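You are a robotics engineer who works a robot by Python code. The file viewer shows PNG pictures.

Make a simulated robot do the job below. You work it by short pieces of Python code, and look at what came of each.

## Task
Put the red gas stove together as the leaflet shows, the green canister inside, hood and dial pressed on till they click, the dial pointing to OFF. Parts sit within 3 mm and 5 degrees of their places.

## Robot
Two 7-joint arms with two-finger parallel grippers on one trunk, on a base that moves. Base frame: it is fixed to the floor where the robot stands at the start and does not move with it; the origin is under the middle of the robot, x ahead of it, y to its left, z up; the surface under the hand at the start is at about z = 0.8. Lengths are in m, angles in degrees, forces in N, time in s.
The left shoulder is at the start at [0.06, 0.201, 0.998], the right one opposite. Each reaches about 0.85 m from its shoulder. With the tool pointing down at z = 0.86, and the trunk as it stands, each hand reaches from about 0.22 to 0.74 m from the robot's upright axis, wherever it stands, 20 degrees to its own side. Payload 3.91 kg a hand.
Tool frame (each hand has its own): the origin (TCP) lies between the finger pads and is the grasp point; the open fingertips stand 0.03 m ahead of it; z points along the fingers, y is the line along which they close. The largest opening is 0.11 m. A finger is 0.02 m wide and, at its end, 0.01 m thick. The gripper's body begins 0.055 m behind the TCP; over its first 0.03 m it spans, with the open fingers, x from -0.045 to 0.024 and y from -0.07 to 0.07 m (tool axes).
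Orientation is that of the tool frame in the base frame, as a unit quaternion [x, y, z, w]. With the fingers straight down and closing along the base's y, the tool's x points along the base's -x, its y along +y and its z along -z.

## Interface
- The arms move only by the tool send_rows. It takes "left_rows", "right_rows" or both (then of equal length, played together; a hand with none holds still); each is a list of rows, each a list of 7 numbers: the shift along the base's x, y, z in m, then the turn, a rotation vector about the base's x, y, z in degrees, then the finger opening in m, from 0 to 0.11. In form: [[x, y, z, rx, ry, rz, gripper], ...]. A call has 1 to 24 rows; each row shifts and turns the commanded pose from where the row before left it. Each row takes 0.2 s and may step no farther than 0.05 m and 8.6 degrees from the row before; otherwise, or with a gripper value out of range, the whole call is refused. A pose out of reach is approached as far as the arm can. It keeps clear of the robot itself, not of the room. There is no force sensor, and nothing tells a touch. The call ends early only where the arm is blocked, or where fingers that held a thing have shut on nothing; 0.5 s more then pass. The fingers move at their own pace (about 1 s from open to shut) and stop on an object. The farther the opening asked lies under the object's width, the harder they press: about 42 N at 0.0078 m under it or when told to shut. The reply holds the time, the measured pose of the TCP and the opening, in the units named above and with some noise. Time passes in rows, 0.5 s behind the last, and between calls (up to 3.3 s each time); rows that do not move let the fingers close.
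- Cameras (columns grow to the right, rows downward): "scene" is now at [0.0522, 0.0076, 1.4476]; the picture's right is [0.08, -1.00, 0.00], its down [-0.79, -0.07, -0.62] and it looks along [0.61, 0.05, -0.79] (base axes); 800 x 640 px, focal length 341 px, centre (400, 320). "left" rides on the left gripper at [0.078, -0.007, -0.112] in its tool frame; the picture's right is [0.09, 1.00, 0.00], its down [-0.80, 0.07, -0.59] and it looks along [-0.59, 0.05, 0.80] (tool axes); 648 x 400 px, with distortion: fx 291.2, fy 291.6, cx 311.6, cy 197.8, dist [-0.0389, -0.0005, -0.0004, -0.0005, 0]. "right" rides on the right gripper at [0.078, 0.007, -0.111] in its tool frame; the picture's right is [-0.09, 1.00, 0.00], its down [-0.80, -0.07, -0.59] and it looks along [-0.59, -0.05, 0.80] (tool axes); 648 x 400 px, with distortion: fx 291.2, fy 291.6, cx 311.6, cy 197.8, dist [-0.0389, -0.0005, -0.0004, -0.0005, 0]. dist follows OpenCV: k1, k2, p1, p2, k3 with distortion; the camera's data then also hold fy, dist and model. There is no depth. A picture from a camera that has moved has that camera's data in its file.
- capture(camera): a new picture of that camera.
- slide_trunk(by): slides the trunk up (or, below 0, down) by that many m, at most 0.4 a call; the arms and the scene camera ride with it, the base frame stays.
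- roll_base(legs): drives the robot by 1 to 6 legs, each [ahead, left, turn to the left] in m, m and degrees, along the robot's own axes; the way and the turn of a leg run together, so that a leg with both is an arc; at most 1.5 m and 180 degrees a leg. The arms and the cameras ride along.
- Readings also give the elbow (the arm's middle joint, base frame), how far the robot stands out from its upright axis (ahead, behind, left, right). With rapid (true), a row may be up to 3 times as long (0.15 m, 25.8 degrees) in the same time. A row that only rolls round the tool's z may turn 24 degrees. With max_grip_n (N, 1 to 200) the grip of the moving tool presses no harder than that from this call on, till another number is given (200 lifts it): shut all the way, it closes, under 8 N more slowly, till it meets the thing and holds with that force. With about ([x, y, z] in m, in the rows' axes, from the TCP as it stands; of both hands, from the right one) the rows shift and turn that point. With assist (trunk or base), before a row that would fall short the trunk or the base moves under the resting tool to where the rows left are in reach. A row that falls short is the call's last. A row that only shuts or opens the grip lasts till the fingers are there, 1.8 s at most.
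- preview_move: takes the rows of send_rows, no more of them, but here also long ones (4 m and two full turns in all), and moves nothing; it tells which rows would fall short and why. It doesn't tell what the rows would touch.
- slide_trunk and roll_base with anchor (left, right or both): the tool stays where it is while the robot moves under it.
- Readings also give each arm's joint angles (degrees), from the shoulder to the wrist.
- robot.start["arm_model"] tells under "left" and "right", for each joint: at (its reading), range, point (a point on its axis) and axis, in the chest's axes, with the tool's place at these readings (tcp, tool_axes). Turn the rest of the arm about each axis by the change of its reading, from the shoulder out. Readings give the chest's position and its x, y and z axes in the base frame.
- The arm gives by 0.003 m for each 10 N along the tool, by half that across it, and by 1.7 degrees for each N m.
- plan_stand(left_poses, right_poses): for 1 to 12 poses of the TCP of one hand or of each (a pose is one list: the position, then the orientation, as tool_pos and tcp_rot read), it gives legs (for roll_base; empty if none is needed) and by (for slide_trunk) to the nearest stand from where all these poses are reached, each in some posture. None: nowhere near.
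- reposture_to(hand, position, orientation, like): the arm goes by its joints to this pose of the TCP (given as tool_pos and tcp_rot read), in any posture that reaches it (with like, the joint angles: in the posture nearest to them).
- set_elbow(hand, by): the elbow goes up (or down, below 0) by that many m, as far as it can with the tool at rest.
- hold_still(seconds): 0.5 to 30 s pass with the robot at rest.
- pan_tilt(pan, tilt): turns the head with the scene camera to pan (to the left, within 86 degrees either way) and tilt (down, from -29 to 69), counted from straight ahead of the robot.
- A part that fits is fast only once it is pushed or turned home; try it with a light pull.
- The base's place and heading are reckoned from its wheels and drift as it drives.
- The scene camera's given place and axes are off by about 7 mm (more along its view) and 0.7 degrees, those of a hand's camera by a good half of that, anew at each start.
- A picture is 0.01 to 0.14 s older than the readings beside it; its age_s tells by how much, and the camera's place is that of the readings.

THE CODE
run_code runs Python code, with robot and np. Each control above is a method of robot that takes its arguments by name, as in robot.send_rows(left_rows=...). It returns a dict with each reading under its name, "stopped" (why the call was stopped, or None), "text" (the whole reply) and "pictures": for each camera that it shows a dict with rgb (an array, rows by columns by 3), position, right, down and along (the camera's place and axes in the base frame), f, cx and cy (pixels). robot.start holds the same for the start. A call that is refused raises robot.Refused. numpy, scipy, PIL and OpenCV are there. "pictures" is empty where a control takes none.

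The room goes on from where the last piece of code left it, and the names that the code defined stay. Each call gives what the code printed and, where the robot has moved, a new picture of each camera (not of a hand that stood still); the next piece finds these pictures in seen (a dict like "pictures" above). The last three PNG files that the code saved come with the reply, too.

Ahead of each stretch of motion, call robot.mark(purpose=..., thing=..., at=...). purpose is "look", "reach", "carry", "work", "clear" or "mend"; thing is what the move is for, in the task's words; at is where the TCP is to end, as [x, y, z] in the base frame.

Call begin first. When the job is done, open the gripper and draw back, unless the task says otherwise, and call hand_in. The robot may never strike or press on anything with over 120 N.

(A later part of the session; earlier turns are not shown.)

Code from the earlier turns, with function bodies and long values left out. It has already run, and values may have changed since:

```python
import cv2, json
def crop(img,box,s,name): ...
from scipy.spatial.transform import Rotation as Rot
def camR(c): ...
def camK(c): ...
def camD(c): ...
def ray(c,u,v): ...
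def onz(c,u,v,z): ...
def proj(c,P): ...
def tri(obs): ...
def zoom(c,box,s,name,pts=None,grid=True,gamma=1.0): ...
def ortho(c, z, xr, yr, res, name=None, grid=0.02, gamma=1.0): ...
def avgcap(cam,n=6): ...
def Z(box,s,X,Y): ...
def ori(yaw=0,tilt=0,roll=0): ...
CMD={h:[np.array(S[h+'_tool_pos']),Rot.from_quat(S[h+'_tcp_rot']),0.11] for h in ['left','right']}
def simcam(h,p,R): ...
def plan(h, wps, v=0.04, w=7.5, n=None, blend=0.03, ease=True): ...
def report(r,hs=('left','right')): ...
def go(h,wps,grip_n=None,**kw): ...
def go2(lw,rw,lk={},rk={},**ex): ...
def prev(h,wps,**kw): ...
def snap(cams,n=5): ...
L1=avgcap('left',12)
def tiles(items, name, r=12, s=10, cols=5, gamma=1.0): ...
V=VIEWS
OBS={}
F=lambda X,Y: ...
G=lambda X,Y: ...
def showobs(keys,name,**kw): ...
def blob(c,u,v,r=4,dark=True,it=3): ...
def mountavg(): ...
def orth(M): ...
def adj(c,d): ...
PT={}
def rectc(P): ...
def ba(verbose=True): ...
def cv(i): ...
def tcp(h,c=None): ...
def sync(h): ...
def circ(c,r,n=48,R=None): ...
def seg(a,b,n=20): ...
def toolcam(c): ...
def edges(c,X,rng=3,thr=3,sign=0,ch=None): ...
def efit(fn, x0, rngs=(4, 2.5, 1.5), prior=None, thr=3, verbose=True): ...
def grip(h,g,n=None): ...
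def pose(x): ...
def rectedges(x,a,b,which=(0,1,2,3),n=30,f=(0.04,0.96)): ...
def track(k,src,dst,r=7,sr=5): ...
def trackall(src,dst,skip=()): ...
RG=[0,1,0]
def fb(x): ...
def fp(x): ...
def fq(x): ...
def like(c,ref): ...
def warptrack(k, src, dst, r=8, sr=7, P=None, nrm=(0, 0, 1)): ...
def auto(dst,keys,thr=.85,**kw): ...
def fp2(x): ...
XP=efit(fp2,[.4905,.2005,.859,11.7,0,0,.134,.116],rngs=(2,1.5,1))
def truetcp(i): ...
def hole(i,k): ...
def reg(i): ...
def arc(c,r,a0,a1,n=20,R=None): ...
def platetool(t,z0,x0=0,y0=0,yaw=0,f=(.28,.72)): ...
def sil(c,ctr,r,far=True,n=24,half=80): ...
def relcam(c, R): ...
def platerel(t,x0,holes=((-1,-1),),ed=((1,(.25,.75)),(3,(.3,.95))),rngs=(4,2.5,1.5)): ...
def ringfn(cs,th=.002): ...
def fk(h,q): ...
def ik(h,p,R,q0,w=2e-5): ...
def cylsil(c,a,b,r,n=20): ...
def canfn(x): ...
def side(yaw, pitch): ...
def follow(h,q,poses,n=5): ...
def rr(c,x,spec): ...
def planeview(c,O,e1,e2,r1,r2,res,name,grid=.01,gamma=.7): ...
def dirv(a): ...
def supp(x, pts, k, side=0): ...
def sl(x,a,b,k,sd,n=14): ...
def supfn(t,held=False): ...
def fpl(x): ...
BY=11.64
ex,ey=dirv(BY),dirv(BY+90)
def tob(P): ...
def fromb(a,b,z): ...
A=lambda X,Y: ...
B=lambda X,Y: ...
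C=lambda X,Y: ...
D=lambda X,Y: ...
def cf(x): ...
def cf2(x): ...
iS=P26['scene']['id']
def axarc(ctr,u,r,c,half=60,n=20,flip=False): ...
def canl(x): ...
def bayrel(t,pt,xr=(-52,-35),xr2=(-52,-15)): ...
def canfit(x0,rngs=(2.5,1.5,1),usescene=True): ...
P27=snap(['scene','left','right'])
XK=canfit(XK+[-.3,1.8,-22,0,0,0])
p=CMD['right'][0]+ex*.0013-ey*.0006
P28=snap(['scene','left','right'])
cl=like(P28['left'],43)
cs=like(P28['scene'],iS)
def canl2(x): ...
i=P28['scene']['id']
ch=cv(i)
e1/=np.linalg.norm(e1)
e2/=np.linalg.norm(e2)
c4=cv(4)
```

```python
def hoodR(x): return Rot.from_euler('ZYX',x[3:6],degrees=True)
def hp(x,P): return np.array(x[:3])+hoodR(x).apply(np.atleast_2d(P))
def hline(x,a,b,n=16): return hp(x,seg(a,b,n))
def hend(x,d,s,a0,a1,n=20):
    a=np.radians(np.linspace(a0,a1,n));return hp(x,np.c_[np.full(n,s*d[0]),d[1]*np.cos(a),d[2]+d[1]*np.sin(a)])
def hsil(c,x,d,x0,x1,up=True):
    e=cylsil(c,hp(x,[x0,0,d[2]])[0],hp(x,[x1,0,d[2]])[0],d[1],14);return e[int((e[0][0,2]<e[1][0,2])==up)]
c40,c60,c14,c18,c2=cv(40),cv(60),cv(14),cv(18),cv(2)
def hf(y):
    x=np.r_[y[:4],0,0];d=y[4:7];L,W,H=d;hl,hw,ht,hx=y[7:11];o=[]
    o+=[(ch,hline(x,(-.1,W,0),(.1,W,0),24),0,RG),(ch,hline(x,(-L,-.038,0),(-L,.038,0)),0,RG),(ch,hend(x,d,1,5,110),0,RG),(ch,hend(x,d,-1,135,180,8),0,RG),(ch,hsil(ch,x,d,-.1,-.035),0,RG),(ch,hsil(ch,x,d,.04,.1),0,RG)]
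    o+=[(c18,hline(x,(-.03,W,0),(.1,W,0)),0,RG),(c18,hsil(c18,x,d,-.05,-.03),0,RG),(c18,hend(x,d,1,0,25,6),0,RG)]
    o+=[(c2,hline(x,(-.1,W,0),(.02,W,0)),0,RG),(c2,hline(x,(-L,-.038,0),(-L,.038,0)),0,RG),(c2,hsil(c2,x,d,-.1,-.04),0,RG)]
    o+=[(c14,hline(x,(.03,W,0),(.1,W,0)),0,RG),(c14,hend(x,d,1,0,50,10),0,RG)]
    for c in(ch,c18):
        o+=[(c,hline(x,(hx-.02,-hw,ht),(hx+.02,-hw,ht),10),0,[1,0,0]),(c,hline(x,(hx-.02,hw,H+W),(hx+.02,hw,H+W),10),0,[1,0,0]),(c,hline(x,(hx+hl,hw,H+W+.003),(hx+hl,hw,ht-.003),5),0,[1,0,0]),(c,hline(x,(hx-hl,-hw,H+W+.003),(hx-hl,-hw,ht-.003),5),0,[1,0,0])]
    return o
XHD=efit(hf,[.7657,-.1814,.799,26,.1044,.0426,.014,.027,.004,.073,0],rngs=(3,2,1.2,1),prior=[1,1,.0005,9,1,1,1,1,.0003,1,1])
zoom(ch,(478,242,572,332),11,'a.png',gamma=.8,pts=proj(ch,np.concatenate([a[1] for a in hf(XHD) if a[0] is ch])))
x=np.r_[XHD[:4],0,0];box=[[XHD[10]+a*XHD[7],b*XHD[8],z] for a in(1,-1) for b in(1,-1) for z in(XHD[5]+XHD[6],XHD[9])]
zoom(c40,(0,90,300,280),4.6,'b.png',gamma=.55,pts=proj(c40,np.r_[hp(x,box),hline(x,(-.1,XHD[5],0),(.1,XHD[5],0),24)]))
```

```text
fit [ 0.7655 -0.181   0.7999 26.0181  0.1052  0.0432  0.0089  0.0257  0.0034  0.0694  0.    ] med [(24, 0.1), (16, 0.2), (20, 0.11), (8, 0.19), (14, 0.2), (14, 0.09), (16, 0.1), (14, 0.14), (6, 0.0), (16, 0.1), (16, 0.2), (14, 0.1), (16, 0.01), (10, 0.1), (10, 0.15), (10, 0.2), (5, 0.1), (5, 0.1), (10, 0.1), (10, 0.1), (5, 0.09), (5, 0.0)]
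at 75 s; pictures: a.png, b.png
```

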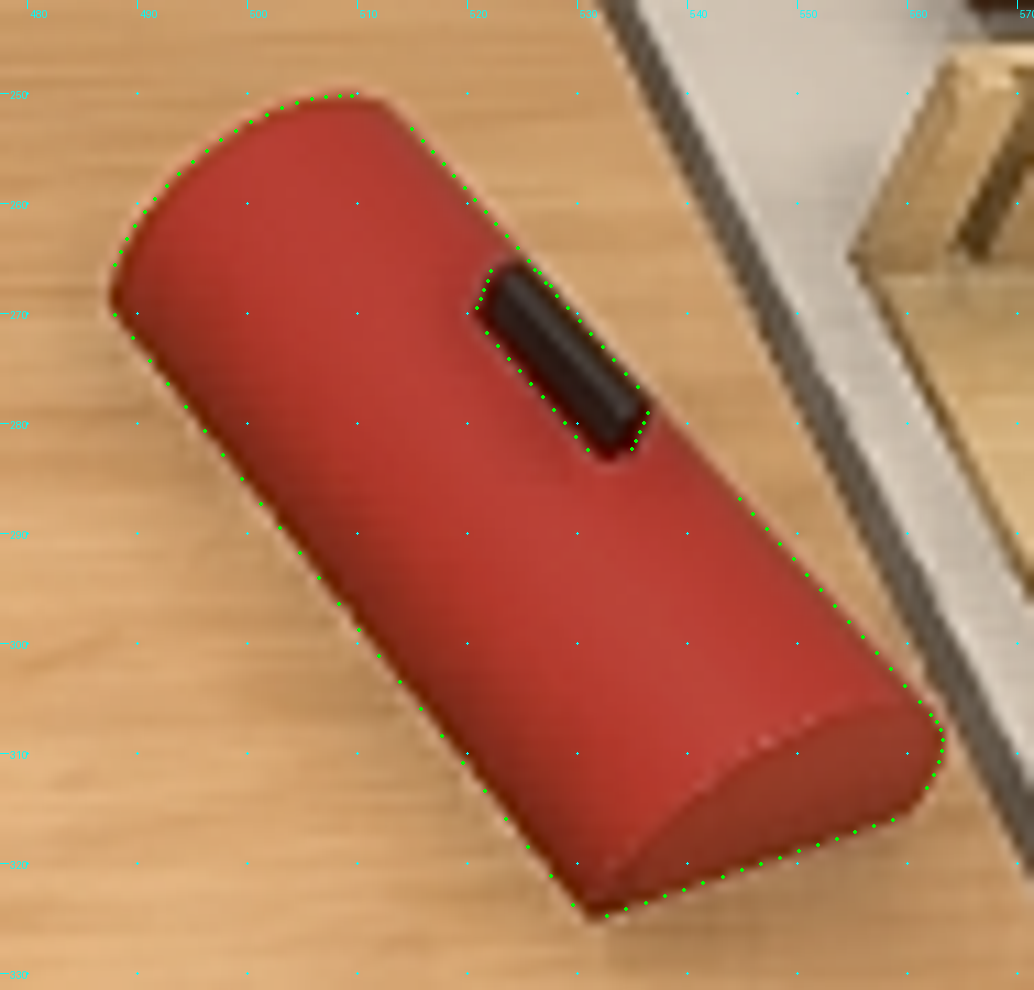

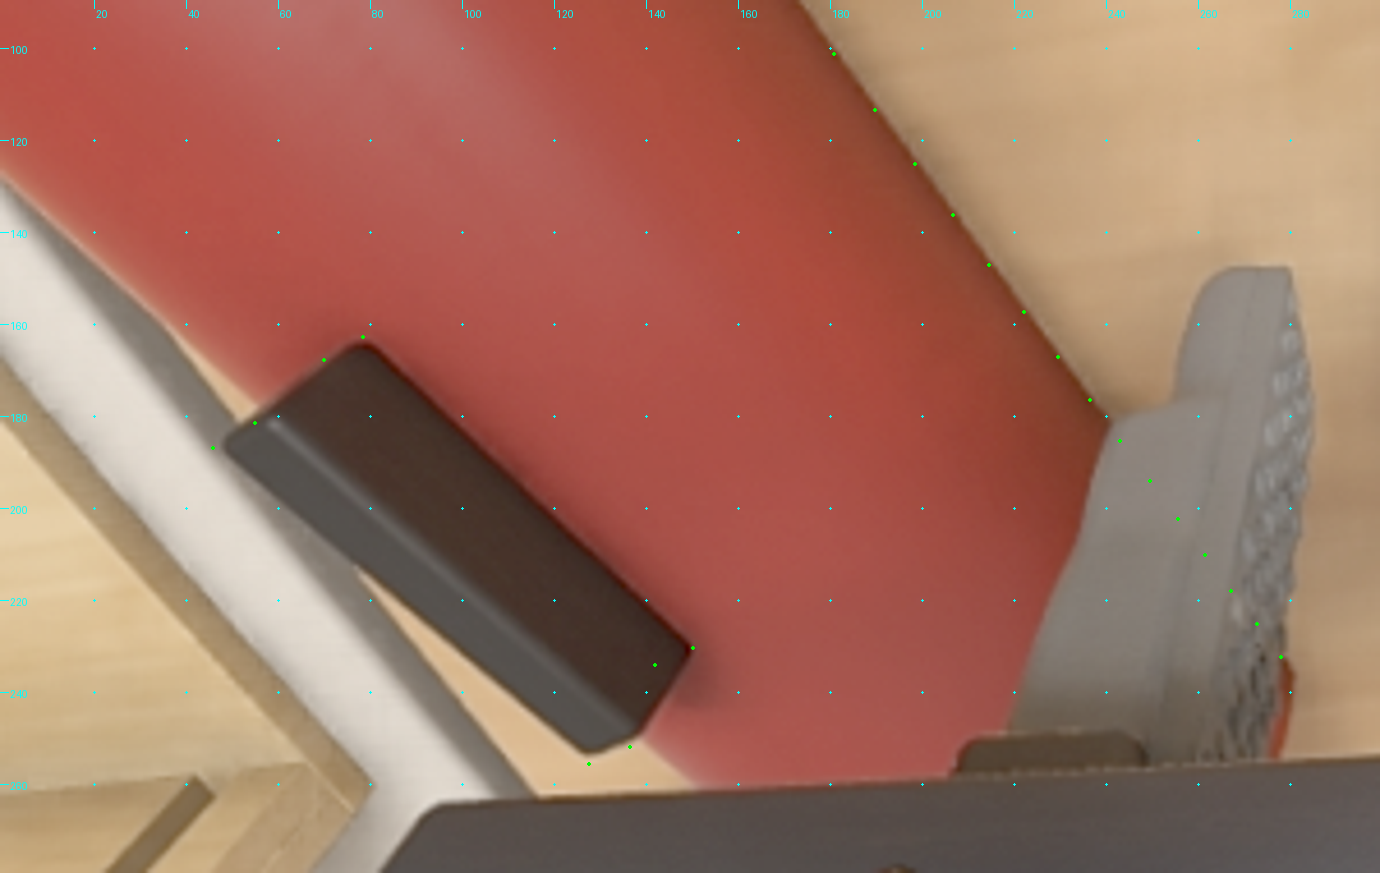

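```python
ph=np.array([.7655,-.181,.8835])+[.0022,.0015,.0005];Rh=ori(26)
w=[(CMD['right'][0]+[0,0,.105],None),((.66,-.02,.99),ori(22,3),.04),(ph+[0,0,.06],Rh,.03),(ph+[0,0,.025],None)]
rows,_=plan('right',w+[(ph,None)],n=24);tx=robot.preview_move(right_rows=rows)['text'];print(tx)
if 'every row' in tx:
    robot.mark(purpose='clear',thing='green canister',at=(CMD['right'][0]+[0,0,.1]).round(3).tolist())
    grip('right',0.073)
    robot.mark(purpose='reach',thing='hood',at=ph.round(4).tolist())
    go('right',w,v=.042,blend=.035)
    P29=snap(['scene','left','right']);cl=like(P29['left'],43)
    iS=P29['scene']['id'];auto(iS,['leafBL','lfburn','brassR','white','boardL','clipL','bayFarL'],sr=3);reg(iS);cs=cv(iS)
    y=efit(canl2,[-54,169.5,850,0],rngs=(3,1.5,1))
    zoom(cl,(230,70,410,170),8,'a.png',gamma=.7);zoom(cs,(235,305,325,425),8,'b.png',gamma=.8)
```

```text
every row is in reach
t 76.1 stopped: None
right [0.4645 0.3684 0.8745] err mm [-1.8 -0.9  1.7] rot err [-0.09  0.19  0.  ] gap 0.0733 q [-63.7, 68.9, -3.4, 65.9, -27.1, 53.0, 65.3]
t 80.7 stopped: None
right [ 0.765  -0.1796  0.9093] err mm [-2.7 -0.1  0.3] rot err [0.   0.   0.02] gap 0.0301 q [0.9, 65.7, -0.9, 25.9, -19.2, 88.0, -26.6]
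view 72 scene
view 73 left
view 74 right
leafBL 0.98 [0.25 0.5 ]; lfburn 0.99 [0.   0.25]; brassR 0.92 [0.  0.5]; white 0.99 [0.   0.25]; boardL 0.96 [0. 0.]; clipL 0.87 [-2.   -0.75]; <- 72
reg 72 [ 0.1 -0.  -0.1] [-0.01  0.   -0.03] {'brassR': 0.1, 'leafBL': 0.4, 'boardL': 0.8, 'lfburn': 0.2, 'white': 0.4, 'clipL': 2.0}
fit [-53.8652 171.0795 848.1262  -0.0421] med [(40, 0.1), (14, 0.2), (14, 0.18), (12, 0.41)]
at 81 s; pictures: scene, right, a.png, b.png
```

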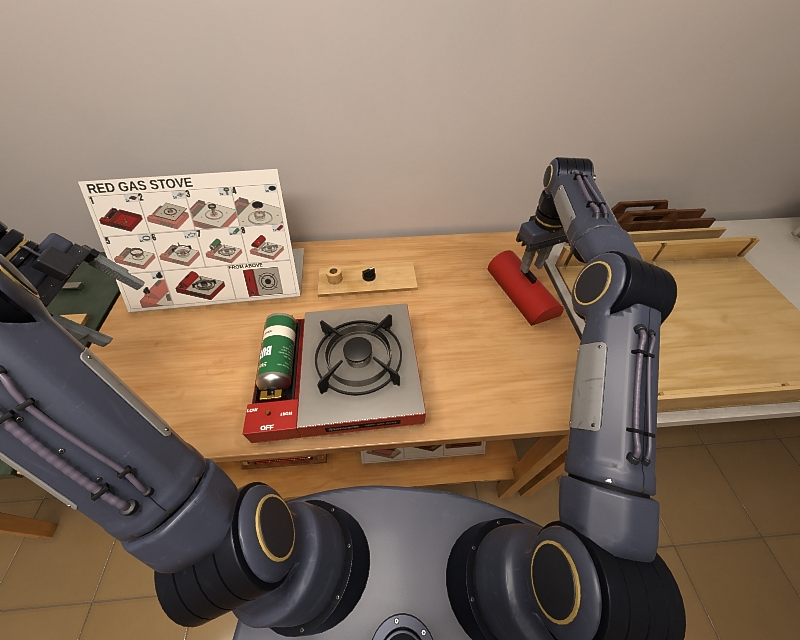

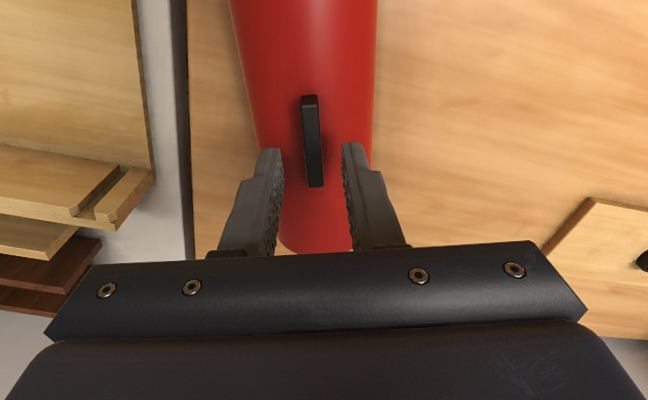

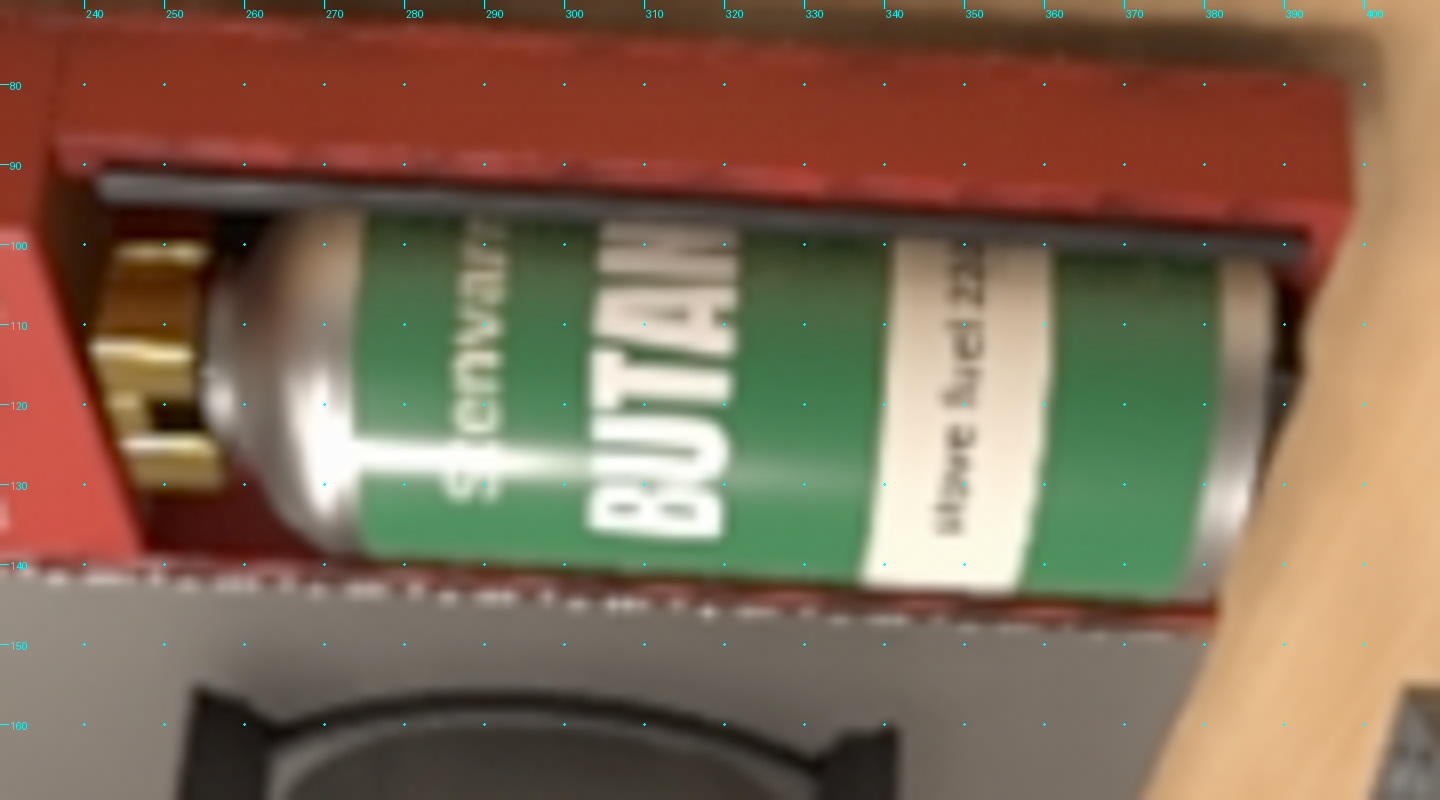

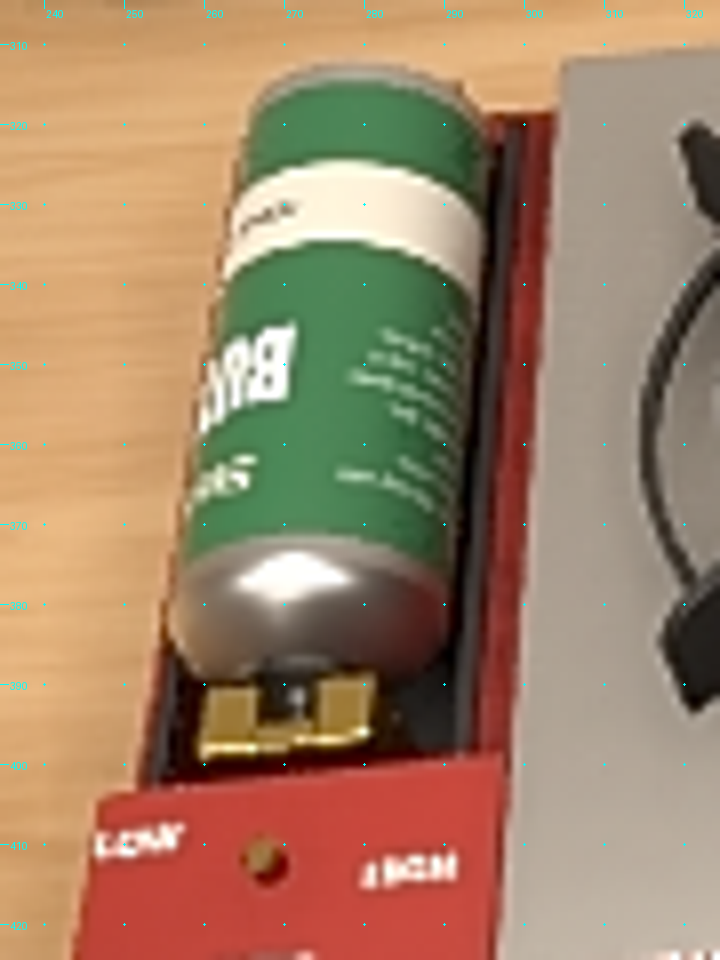

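```python
OBS['clipL'].pop(72)
pt,Rt,_=tcp('right');t=relcam(P29['right'],Rt);HD=XHD[4:7]
def hhand(t,held=False):
    def fn(y):
        x=np.r_[y,0,0] if len(y)==4 else y;L,W,H=HD
        e=cylsil(t,hp(x,[-.062,0,H])[0],hp(x,[0,0,H])[0],W,24)
        o=[(t,a,0,RG) for a in e]+[(t,hline(x,(-.0255,-.002,H+W),(-.0255,.002,H+W),8),0,[1,0,0])]
        if not held:o+=[(t,hline(x,(.0252,-.002,.069),(.0252,.002,.069),8),0,[1,0,0]),(t,hline(x,(-.02,-.0035,.069),(.02,-.0035,.069),12),0,[1,0,0]),(t,hline(x,(-.02,.0035,H+W),(.02,.0035,H+W),12),0,[1,0,0])]
        return o
    return fn
y=efit(hhand(t),np.r_[XHD[:3]-pt,26],rngs=(4,2,1.2));print(y[:3]+pt)
tgt=CMD['right'][0]+y[:3]+[0,0,.0835];print(tgt,ph)
zoom(t,(220,0,400,260),4,'a.png',gamma=.7,pts=proj(t,np.concatenate([a[1] for a in hhand(t)(y)])))
```

```text
fit [ 0.0004  0.0009 -0.1131 26.0475] med [(24, 0.12), (24, 0.09), (8, 0.16), (8, 0.9), (5, 0.07), (0, None)]
[ 0.7654 -0.1795  0.7967]
[ 0.7681 -0.1786  0.8794] [ 0.7677 -0.1795  0.884 ]
at 81 s; pictures: a.png
```

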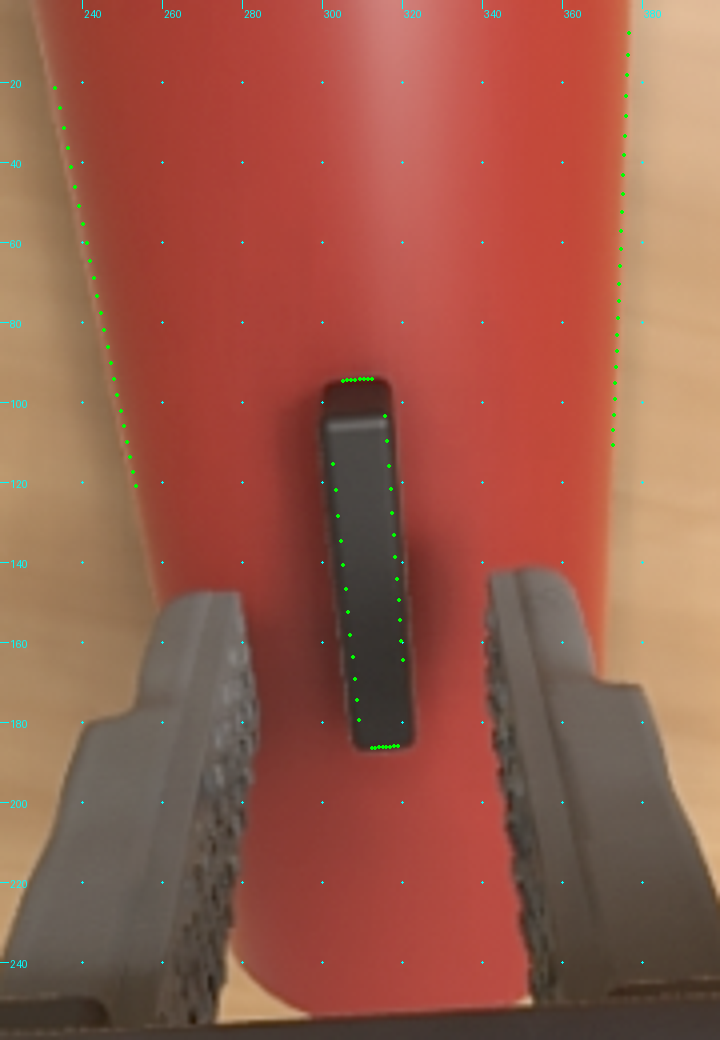

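```python
tgt=np.array([.7672,-.179,.883])
go('right',[(tgt,None,.02)],v=.016)
r=grip('right',0.0)
P30=snap(['scene','right']);pt,Rt,_=tcp('right');t=relcam(P30['right'],Rt)
y=efit(hhand(t,True),np.r_[0,0,.7997-pt[2],26],rngs=(4,2,1.2),prior=[1,1,1e-5,9]);print(pt,XHD[:3]-pt)
HT_=Rt.inv().apply(y[:3]);print(HT_)
if .004<r['right_finger_gap']<.011:
    pp=fromb(29.2,169.3,836)-ori(BY).apply(HT_)+[.0012,.0003,0];print(pp)
    robot.mark(purpose='carry',thing='hood',at=pp.round(4).tolist())
    w=[(tgt+[-.01,0,.09],None),((.68,-.02,1.03),ori(22)),(pp+[0,0,.11],ori(BY)),(pp+[0,0,.042],None)]
    rows,_=plan('right',w+[(pp-[0,0,.015],None)],n=24);tx=robot.preview_move(right_rows=rows)['text'];print(tx)
    if 'every row' in tx:
        go('right',w,v=.04,blend=.03)
        P31=snap(['scene','left','right'])
        zoom(P31['left'],(180,55,430,205),6,'a.png',gamma=.7);zoom(P31['scene'],(230,320,330,430),8,'b.png',gamma=.8)
```

```text
t 81.7 stopped: None
right [ 0.7638 -0.1816  0.884 ] err mm [-3.4 -2.6  1. ] rot err [-0.03  0.11  0.02] gap 0.02 q [1.7, 66.2, -1.0, 29.3, -19.2, 84.0, -26.1]
t 82.5 stopped: None
right [ 0.7649 -0.1812  0.8831] err mm [-2.3 -2.2  0.1] rot err [-0.14  0.09  0.02] gap 0.0092 q [1.7, 66.4, -1.0, 29.0, -19.3, 84.2, -26.1]
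view 75 scene
view 76 right
fit [ 0.0003 -0.0003 -0.084  25.9856] med [(1, 0.19), (24, 0.08), (8, 0.09)]
[ 0.7652 -0.1815  0.8837] [ 0.0004  0.0005 -0.0837]
[-0.0004 -0.0003  0.084 ]
[0.4865 0.3733 0.92  ]
every row is in reach
t 87.1 stopped: None
right [0.4852 0.3727 0.9641] err mm [-1.3 -0.6  2.1] rot err [-0.23 -0.02  0.07] gap 0.0092 q [-56.4, 76.2, 2.6, 30.5, -13.4, 90.4, 47.7]
view 77 scene
view 78 left
view 79 right
at 87 s; pictures: scene, right, a.png, b.png
```

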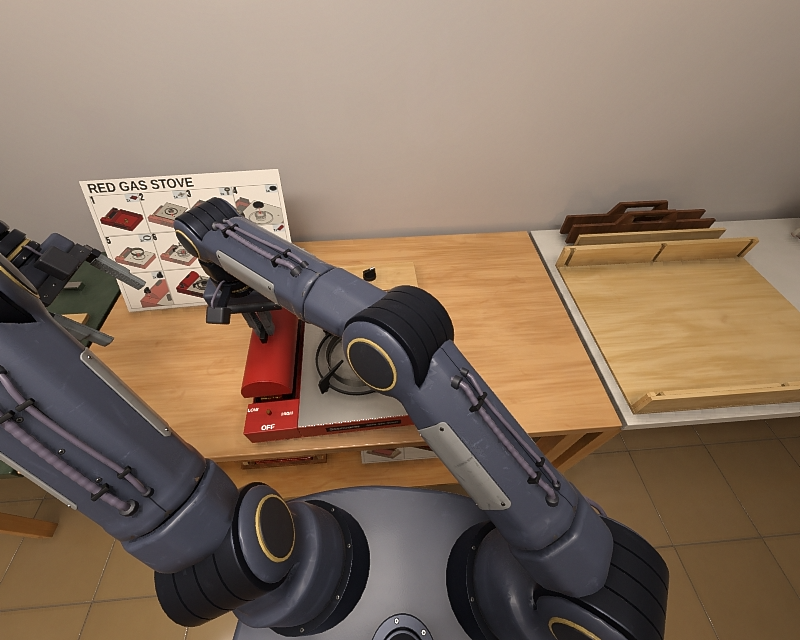

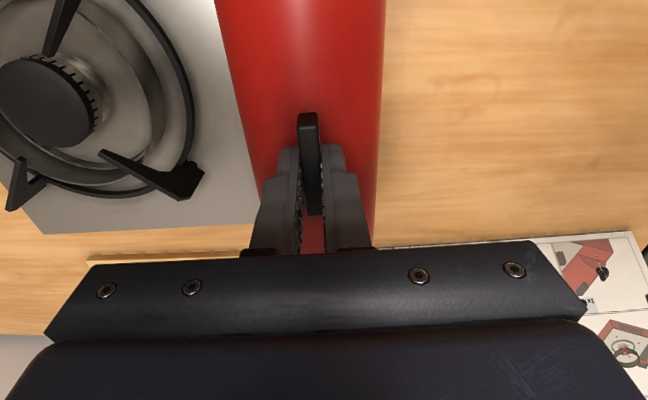

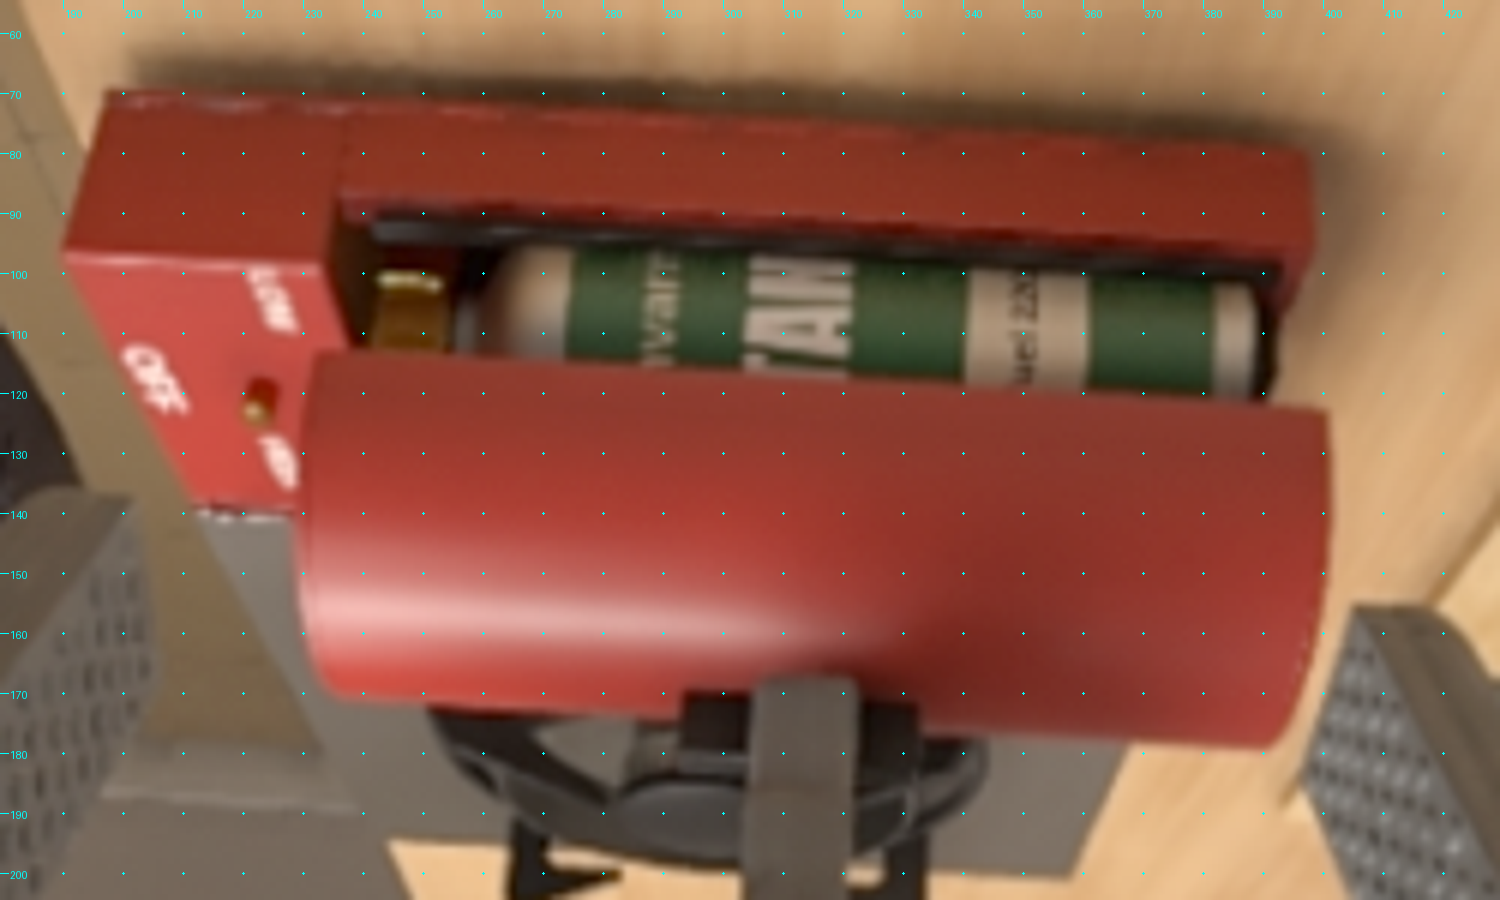

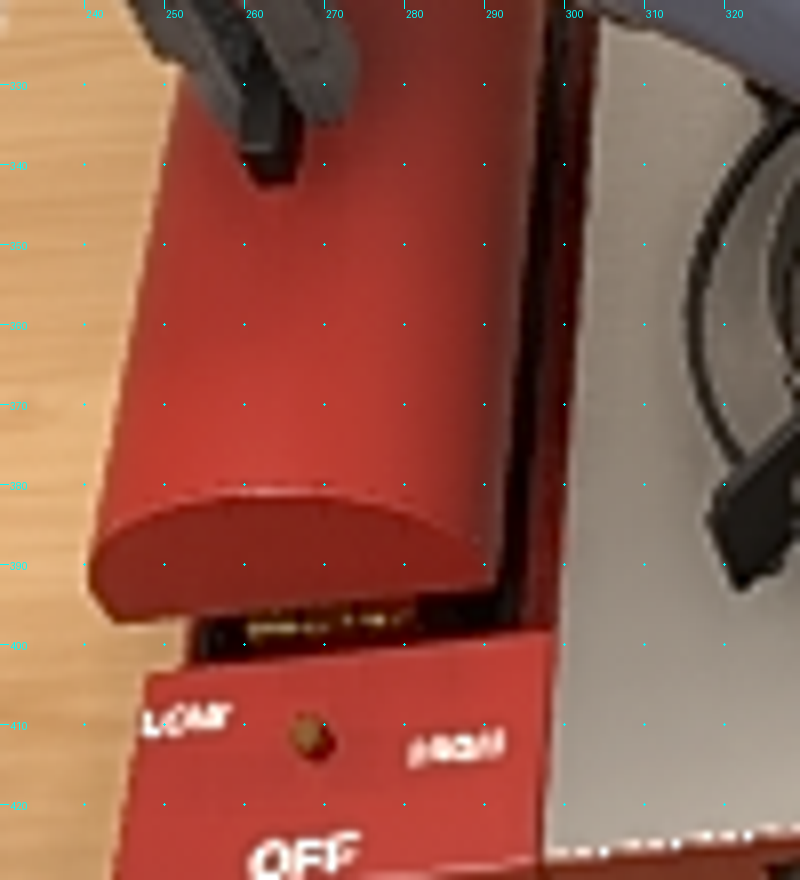

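```python
def bodyedges(c,name):
    Lb=lambda a,b,n=16:seg(fromb(*a),fromb(*b),n)
    if name=='scene': return [(c,Lb((-78,205,856),(-78,122,856)),0,[1,0,0]),(c,Lb((-130,212.4,856),(-82,212.4,856)),0,RG),(c,Lb((-130,115.6,860),(0,115.6,860),30),0,RG)]
    return [(c,Lb((-130,212.4,812),(130,212.4,812),30),0,RG),(c,Lb((134.4,212.4,815),(134.4,212.4,833)),0,RG),(c,Lb((-134.6,208,856),(-134.6,122,856)),0,RG),(c,Lb((-134.6,212.4,816),(-134.6,212.4,852)),0,RG),(c,Lb((-130,212.4,856),(-82,212.4,856)))]
def bodyshift(c,name,sel=None):
    def fn(x):
        e=bodyedges(c,name);e=e if sel is None else [e[i] for i in sel]
        return [(a[0],a[1]+ex*x[0]/1e3+ey*x[1]/1e3,*a[2:]) for a in e]
    return efit(fn,[0.01,0.01],rngs=(2,1.2))
def regscene(P,keys=('leafBL','tablec','white','lfburn','boardR','shaft')):
    i=P['scene']['id'];auto(i,keys,sr=3,thr=.9);reg(i);return cv(i)
OBS['shaft'][16]=warptrack('shaft',0,16,sr=3)[0]
cs=regscene(P31);cl=like(P31['left'],43)
bodyshift(cs,'scene');bodyshift(cl,'left',(1,2,3))
def hoodfit(x0,rngs=(3,1.5,1),low=True):
    def fn(z):
        x=np.r_[fromb(*z[:3]),BY+z[3],z[4],0];L,W,H=HD
        o=[(cl,hend(x,HD,1,0,100),0,RG),(cl,hend(x,HD,-1,50,115),0,RG),(cl,hsil(cl,x,HD,-.1,-.04),0,[1,-1,0]),(cl,hsil(cl,x,HD,.04,.1),0,[1,-1,0]),(cs,hsil(cs,x,HD,-.1,0),0,RG),(cs,hend(x,HD,-1,50,160),0,[1,0,0])]
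        if low:o+=[(cl,hline(x,(-.1,W,0),(.1,W,0),40),0,[1,-1,0]),(cs,hline(x,(-L,-.038,0),(-L,.02,0)),0,[1,-1,0]),(cs,hline(x,(-.1,-W,0),(0.02,-W,0)),0,[1,0,0])]
        return o
    return efit(fn,x0,rngs=rngs)
zh=hoodfit([29,169,879,0,0])
pt,Rt,_=tcp('right');t=relcam(P31['right'],Rt);print('by reading',tob(pt+Rt.apply(HT_)))
def stoverel(x):
    o=fromb(*x[:3]);R=Rot.from_euler('z',x[3],degrees=True);T=lambda X:R.apply(X-o);y=np.r_[XP[:4],0,0]
    return [(t,T(rectedges(y,.1336,.116,(0,),f=(.05,.9))[0]),0,[1,0,-1]),(t,T(arc([.4898,.2003,.8601],.0588,20,130)))]
y=efit(stoverel,[*tob(pt),0],rngs=(3,2,1),prior=[99,99,.3,9]);print('by hand cam',tob(fromb(*y[:3])+Rt.apply(HT_)))
```

```text
leafBL 0.99 [-0.25  0.5 ]; tablec 1.0 [-0.25  0.25]; white 1.0 [-0.25  0.25]; <- 77
reg 77 [ 0.2 -0.2 -0.2] [-0.04 -0.03 -0.03] {'leafBL': 0.3, 'white': 0.4, 'tablec': 0.2}
fit [ 0.4747 -0.6396] med [(16, 0.1), (16, 0.21), (30, 0.19)]
fit [-0.3512 -0.6527] med [(16, 0.02), (13, 0.58), (16, 0.07)]
fit [ 29.1076 168.7937 878.296    0.1115  -0.082 ] med [(20, 0.26), (17, 0.67), (0, None), (6, 0.35), (14, 0.06), (19, 0.19), (40, 0.2), (16, 0.1), (16, 0.26)]
by reading [ 28.9 168.1 879.5]
fit [ 27.5105 169.5954 963.3375   0.0569] med [(30, 0.03), (7, 0.12)]
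by hand cam [ 27.9 168.8 879.3]
at 87 s; pictures: none, as the robot has not moved
```

```python
p=CMD['right'][0]+ey*.0004+ex*.0003
go('right',[(p+[0,0,-.012],None),(p+[0,0,-.0425],None)],v=.009,blend=.002)
P32=snap(['scene','left','right']);cs=regscene(P32);cl=like(P32['left'],43)
pt,Rt,_=tcp('right');print('by reading',tob(pt+Rt.apply(HT_)))
zoom(cl,(180,55,430,175),6,'a.png',gamma=.7);zoom(cs,(230,320,330,430),8,'b.png',gamma=.8)
```

```text
t 88.8 stopped: None
right [0.4843 0.3726 0.9237] err mm [-2.4 -1.2  4.2] rot err [-0.11 -0.01  0.07] gap 0.0092 q [-55.6, 76.8, 2.4, 36.7, -13.5, 83.6, 48.4]
view 80 scene
view 81 left
view 82 right
leafBL 0.99 [-0.25  0.5 ]; tablec 1.0 [-0.25  0.25]; white 1.0 [-0.25  0.25]; <- 80
reg 80 [ 0.2 -0.2 -0.2] [-0.04 -0.02 -0.03] {'leafBL': 0.4, 'white': 0.4, 'tablec': 0.2}
by reading [ 27.6 169.4 839.4]
at 89 s; pictures: scene, right, a.png, b.png
```

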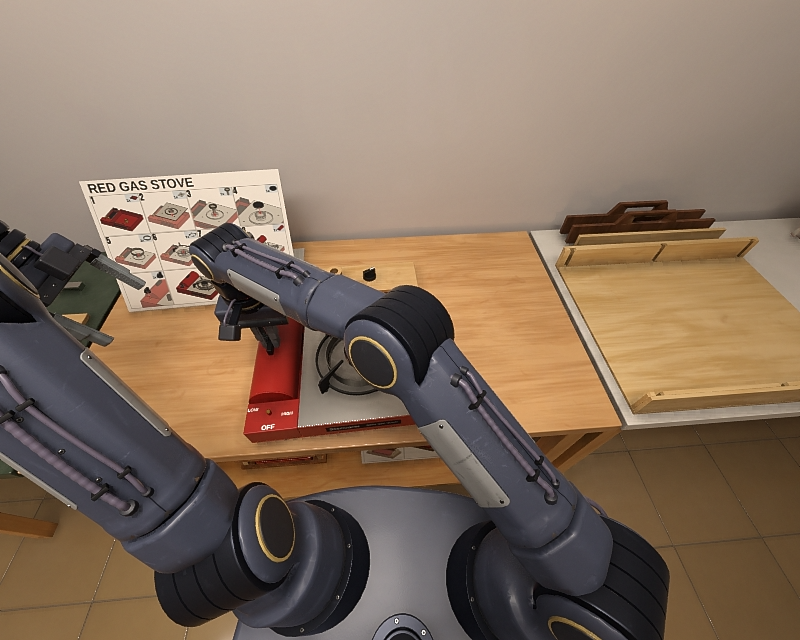

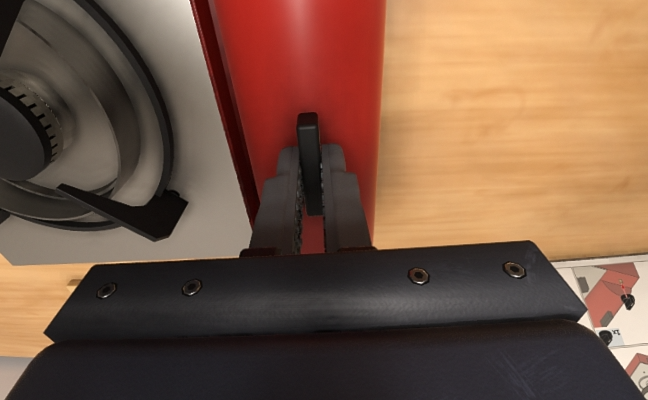

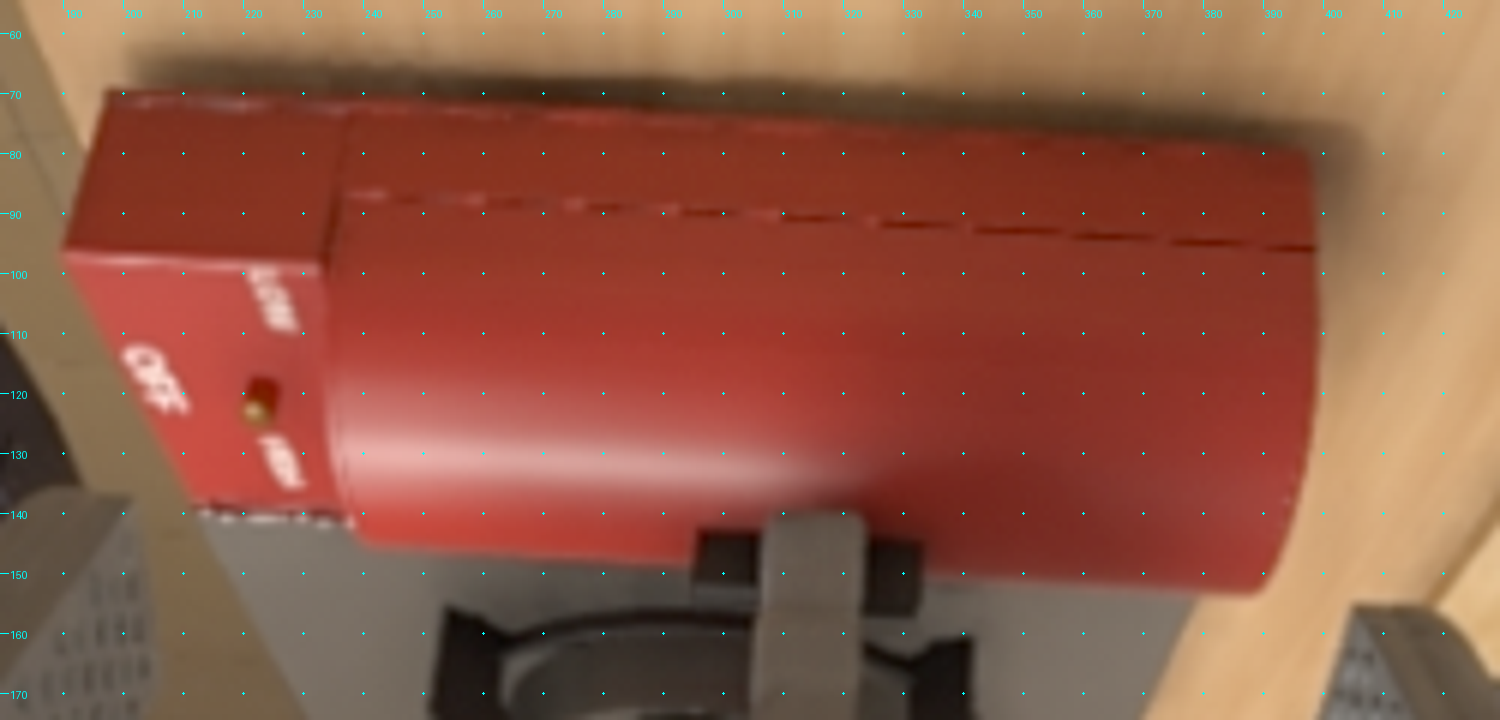

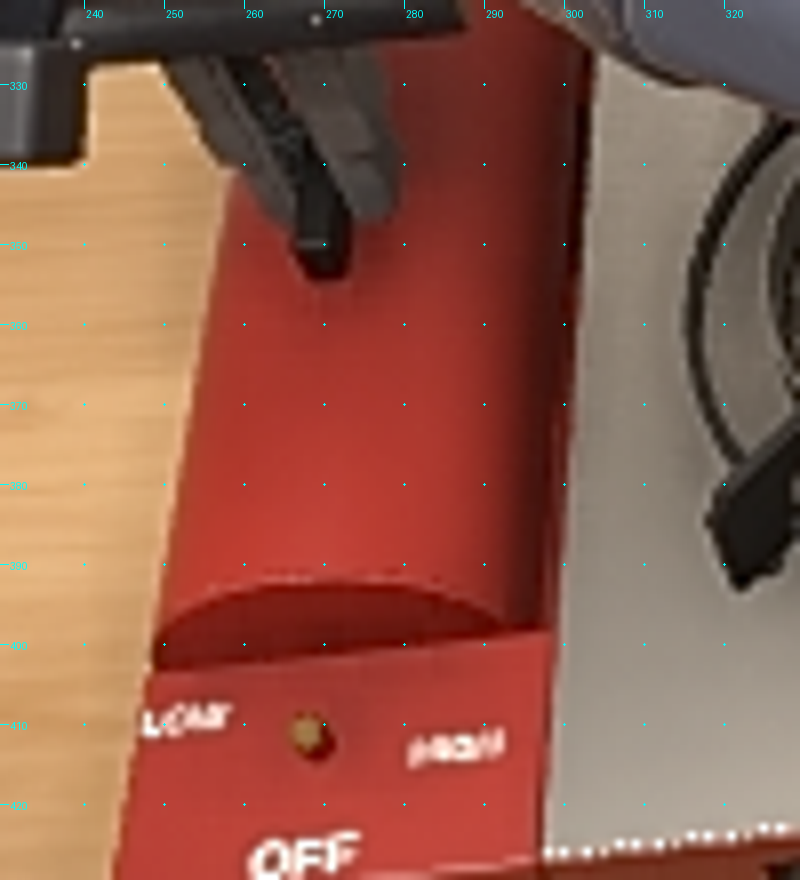

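```python
PH0=CMD['right'][0].copy()
robot.mark(purpose='work',thing='hood',at=PH0.round(4).tolist())
def rowsz(h,dz,g=0.0):
    r=robot.send_rows(**{h+'_rows':[[0,0,float(d),0,0,0,g] for d in dz]});CMD[h][0]=CMD[h][0]+[0,0,sum(dz)];report(r,[h]);return r
r=rowsz('right',[-.003,-.003,-.0025,-.0015])
P33=snap(['scene','left','right']);cl=like(P33['left'],43)
pt,Rt,_=tcp('right');print('by reading',tob(pt+Rt.apply(HT_)))
def flow(a,b,pts,w=11):
    p,_,_=cv2.calcOpticalFlowPyrLK(a['rgb'],b['rgb'],np.float32(pts),None,winSize=(w,w),maxLevel=1);return (p-np.float32(pts)).round(2).tolist()
FP=[(205,117),(397,79),(389,153),(296,145),(313,142)]
print('left cam flow (OFF, body corner, hood corner, handle, finger)',flow(P32['left'],P33['left'],FP))
print('handle in hand',flow(P32['right'],P33['right'],[(307,116)],21))
zoom(cl,(180,55,430,175),6,'a.png',gamma=.7)
```

```text
t 89.7 stopped: None
right [0.4851 0.3728 0.9224] err mm [-1.6 -1.  12.9] rot err [0.   0.   0.07] gap 0.0092 q [-55.4, 77.2, 2.5, 36.2, -13.3, 83.7, 48.3]
view 83 scene
view 84 left
view 85 right
by reading [ 29.2 169.1 838.4]
left cam flow (OFF, body corner, hood corner, handle, finger) [[-0.019999999552965164, -0.029999999329447746], [-0.6200000047683716, 0.12999999523162842], [0.46000000834465027, -0.9900000095367432], [0.6899999976158142, -0.20000000298023224], [2.4600000381469727, -0.8500000238418579]]
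handle in hand [[-0.029999999329447746, 0.03999999910593033]]
at 90 s; pictures: scene, a.png
```

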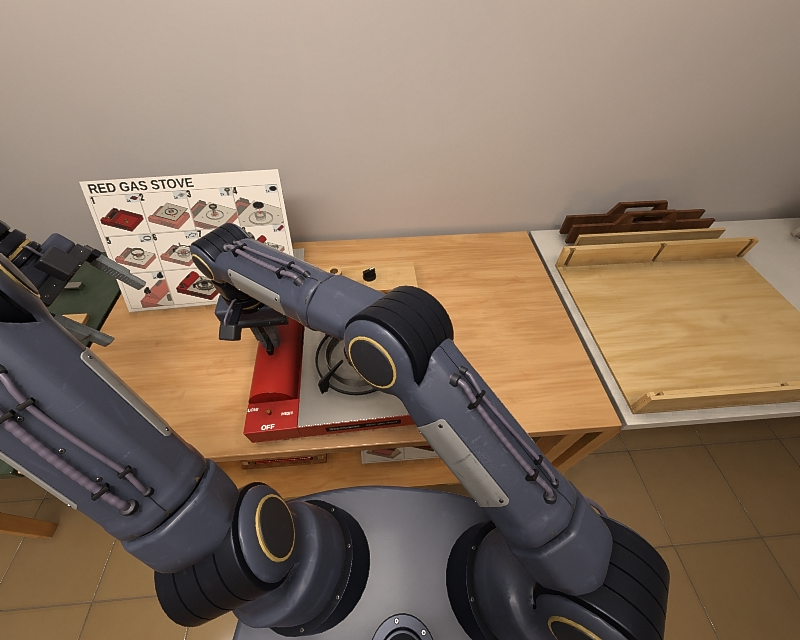

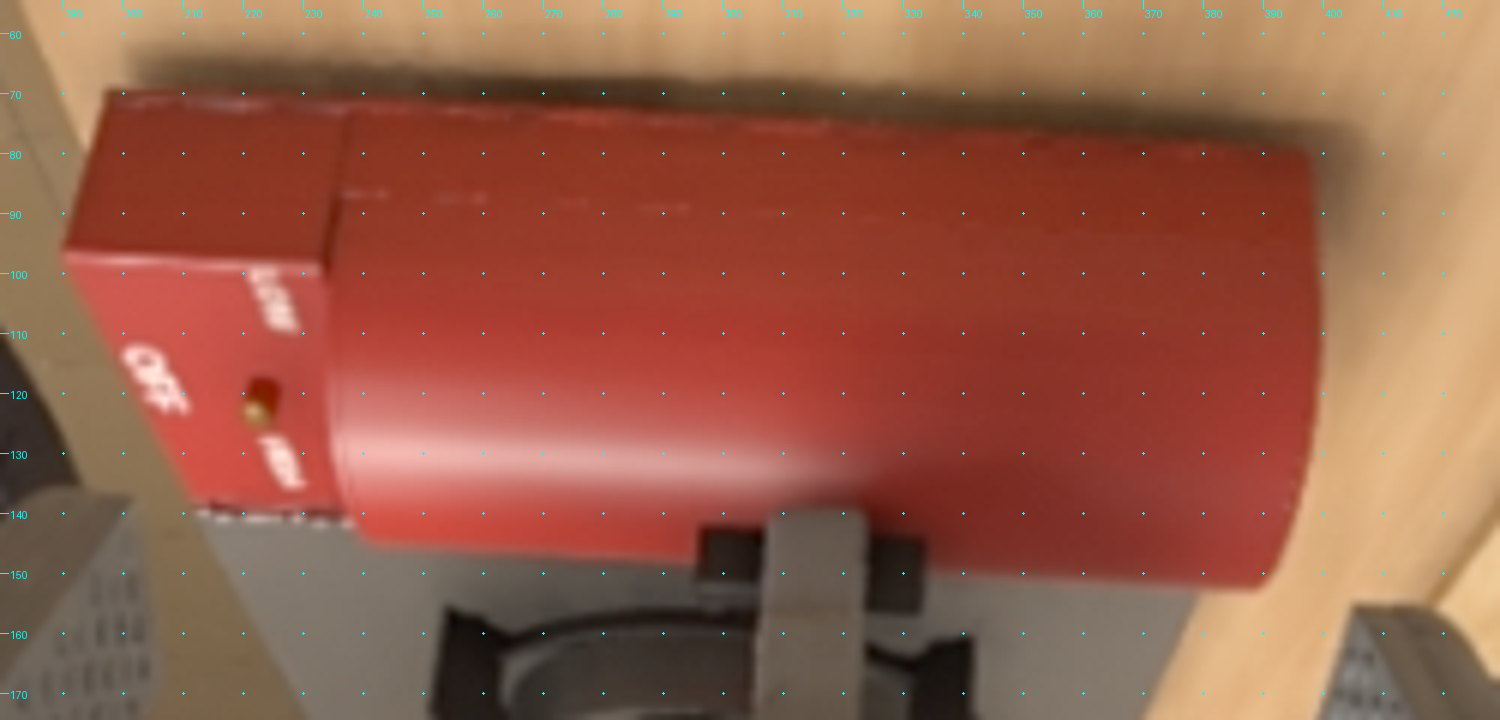

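```python
r=rowsz('right',[.005,.005,.0035,.002])
P34=snap(['scene','left','right']);cl=like(P34['left'],43)
pt,Rt,_=tcp('right');print('by reading',tob(pt+Rt.apply(HT_)))
FP=[(205,117),(198,70),(389,152),(296,145),(254,157)]
print('left cam flow (OFF, body corner, hood corner, handle, support)',np.array(flow(P33['left'],P34['left'],FP)))
print('handle in hand',flow(P33['right'],P34['right'],[(307,116)],21))
print('right cam world',np.array(flow(P33['right'],P34['right'],[(157,238),(186,203),(627,300)],15)))
zoom(cl,(180,55,430,175),6,'a.png',gamma=.7)
```

```text
t 90.7 stopped: None
right [0.4851 0.3728 0.9224] err mm [-1.6 -1.  -2.6] rot err [0.   0.   0.07] gap 0.0092 q [-55.5, 76.7, 2.4, 36.9, -13.3, 83.5, 48.4]
view 86 scene
view 87 left
view 88 right
by reading [ 29.2 169.1 838.4]
left cam flow (OFF, body corner, hood corner, handle, support) [[-0.23  0.06]
 [-0.26  0.12]
 [-0.49  0.16]
 [-0.45  0.01]
 [-0.24 -0.02]]
handle in hand [[-0.019999999552965164, -0.05000000074505806]]
right cam world [[ 0.01  0.06]
 [ 0.12 -0.01]
 [ 0.07  0.03]]
at 91 s; pictures: scene, a.png
```

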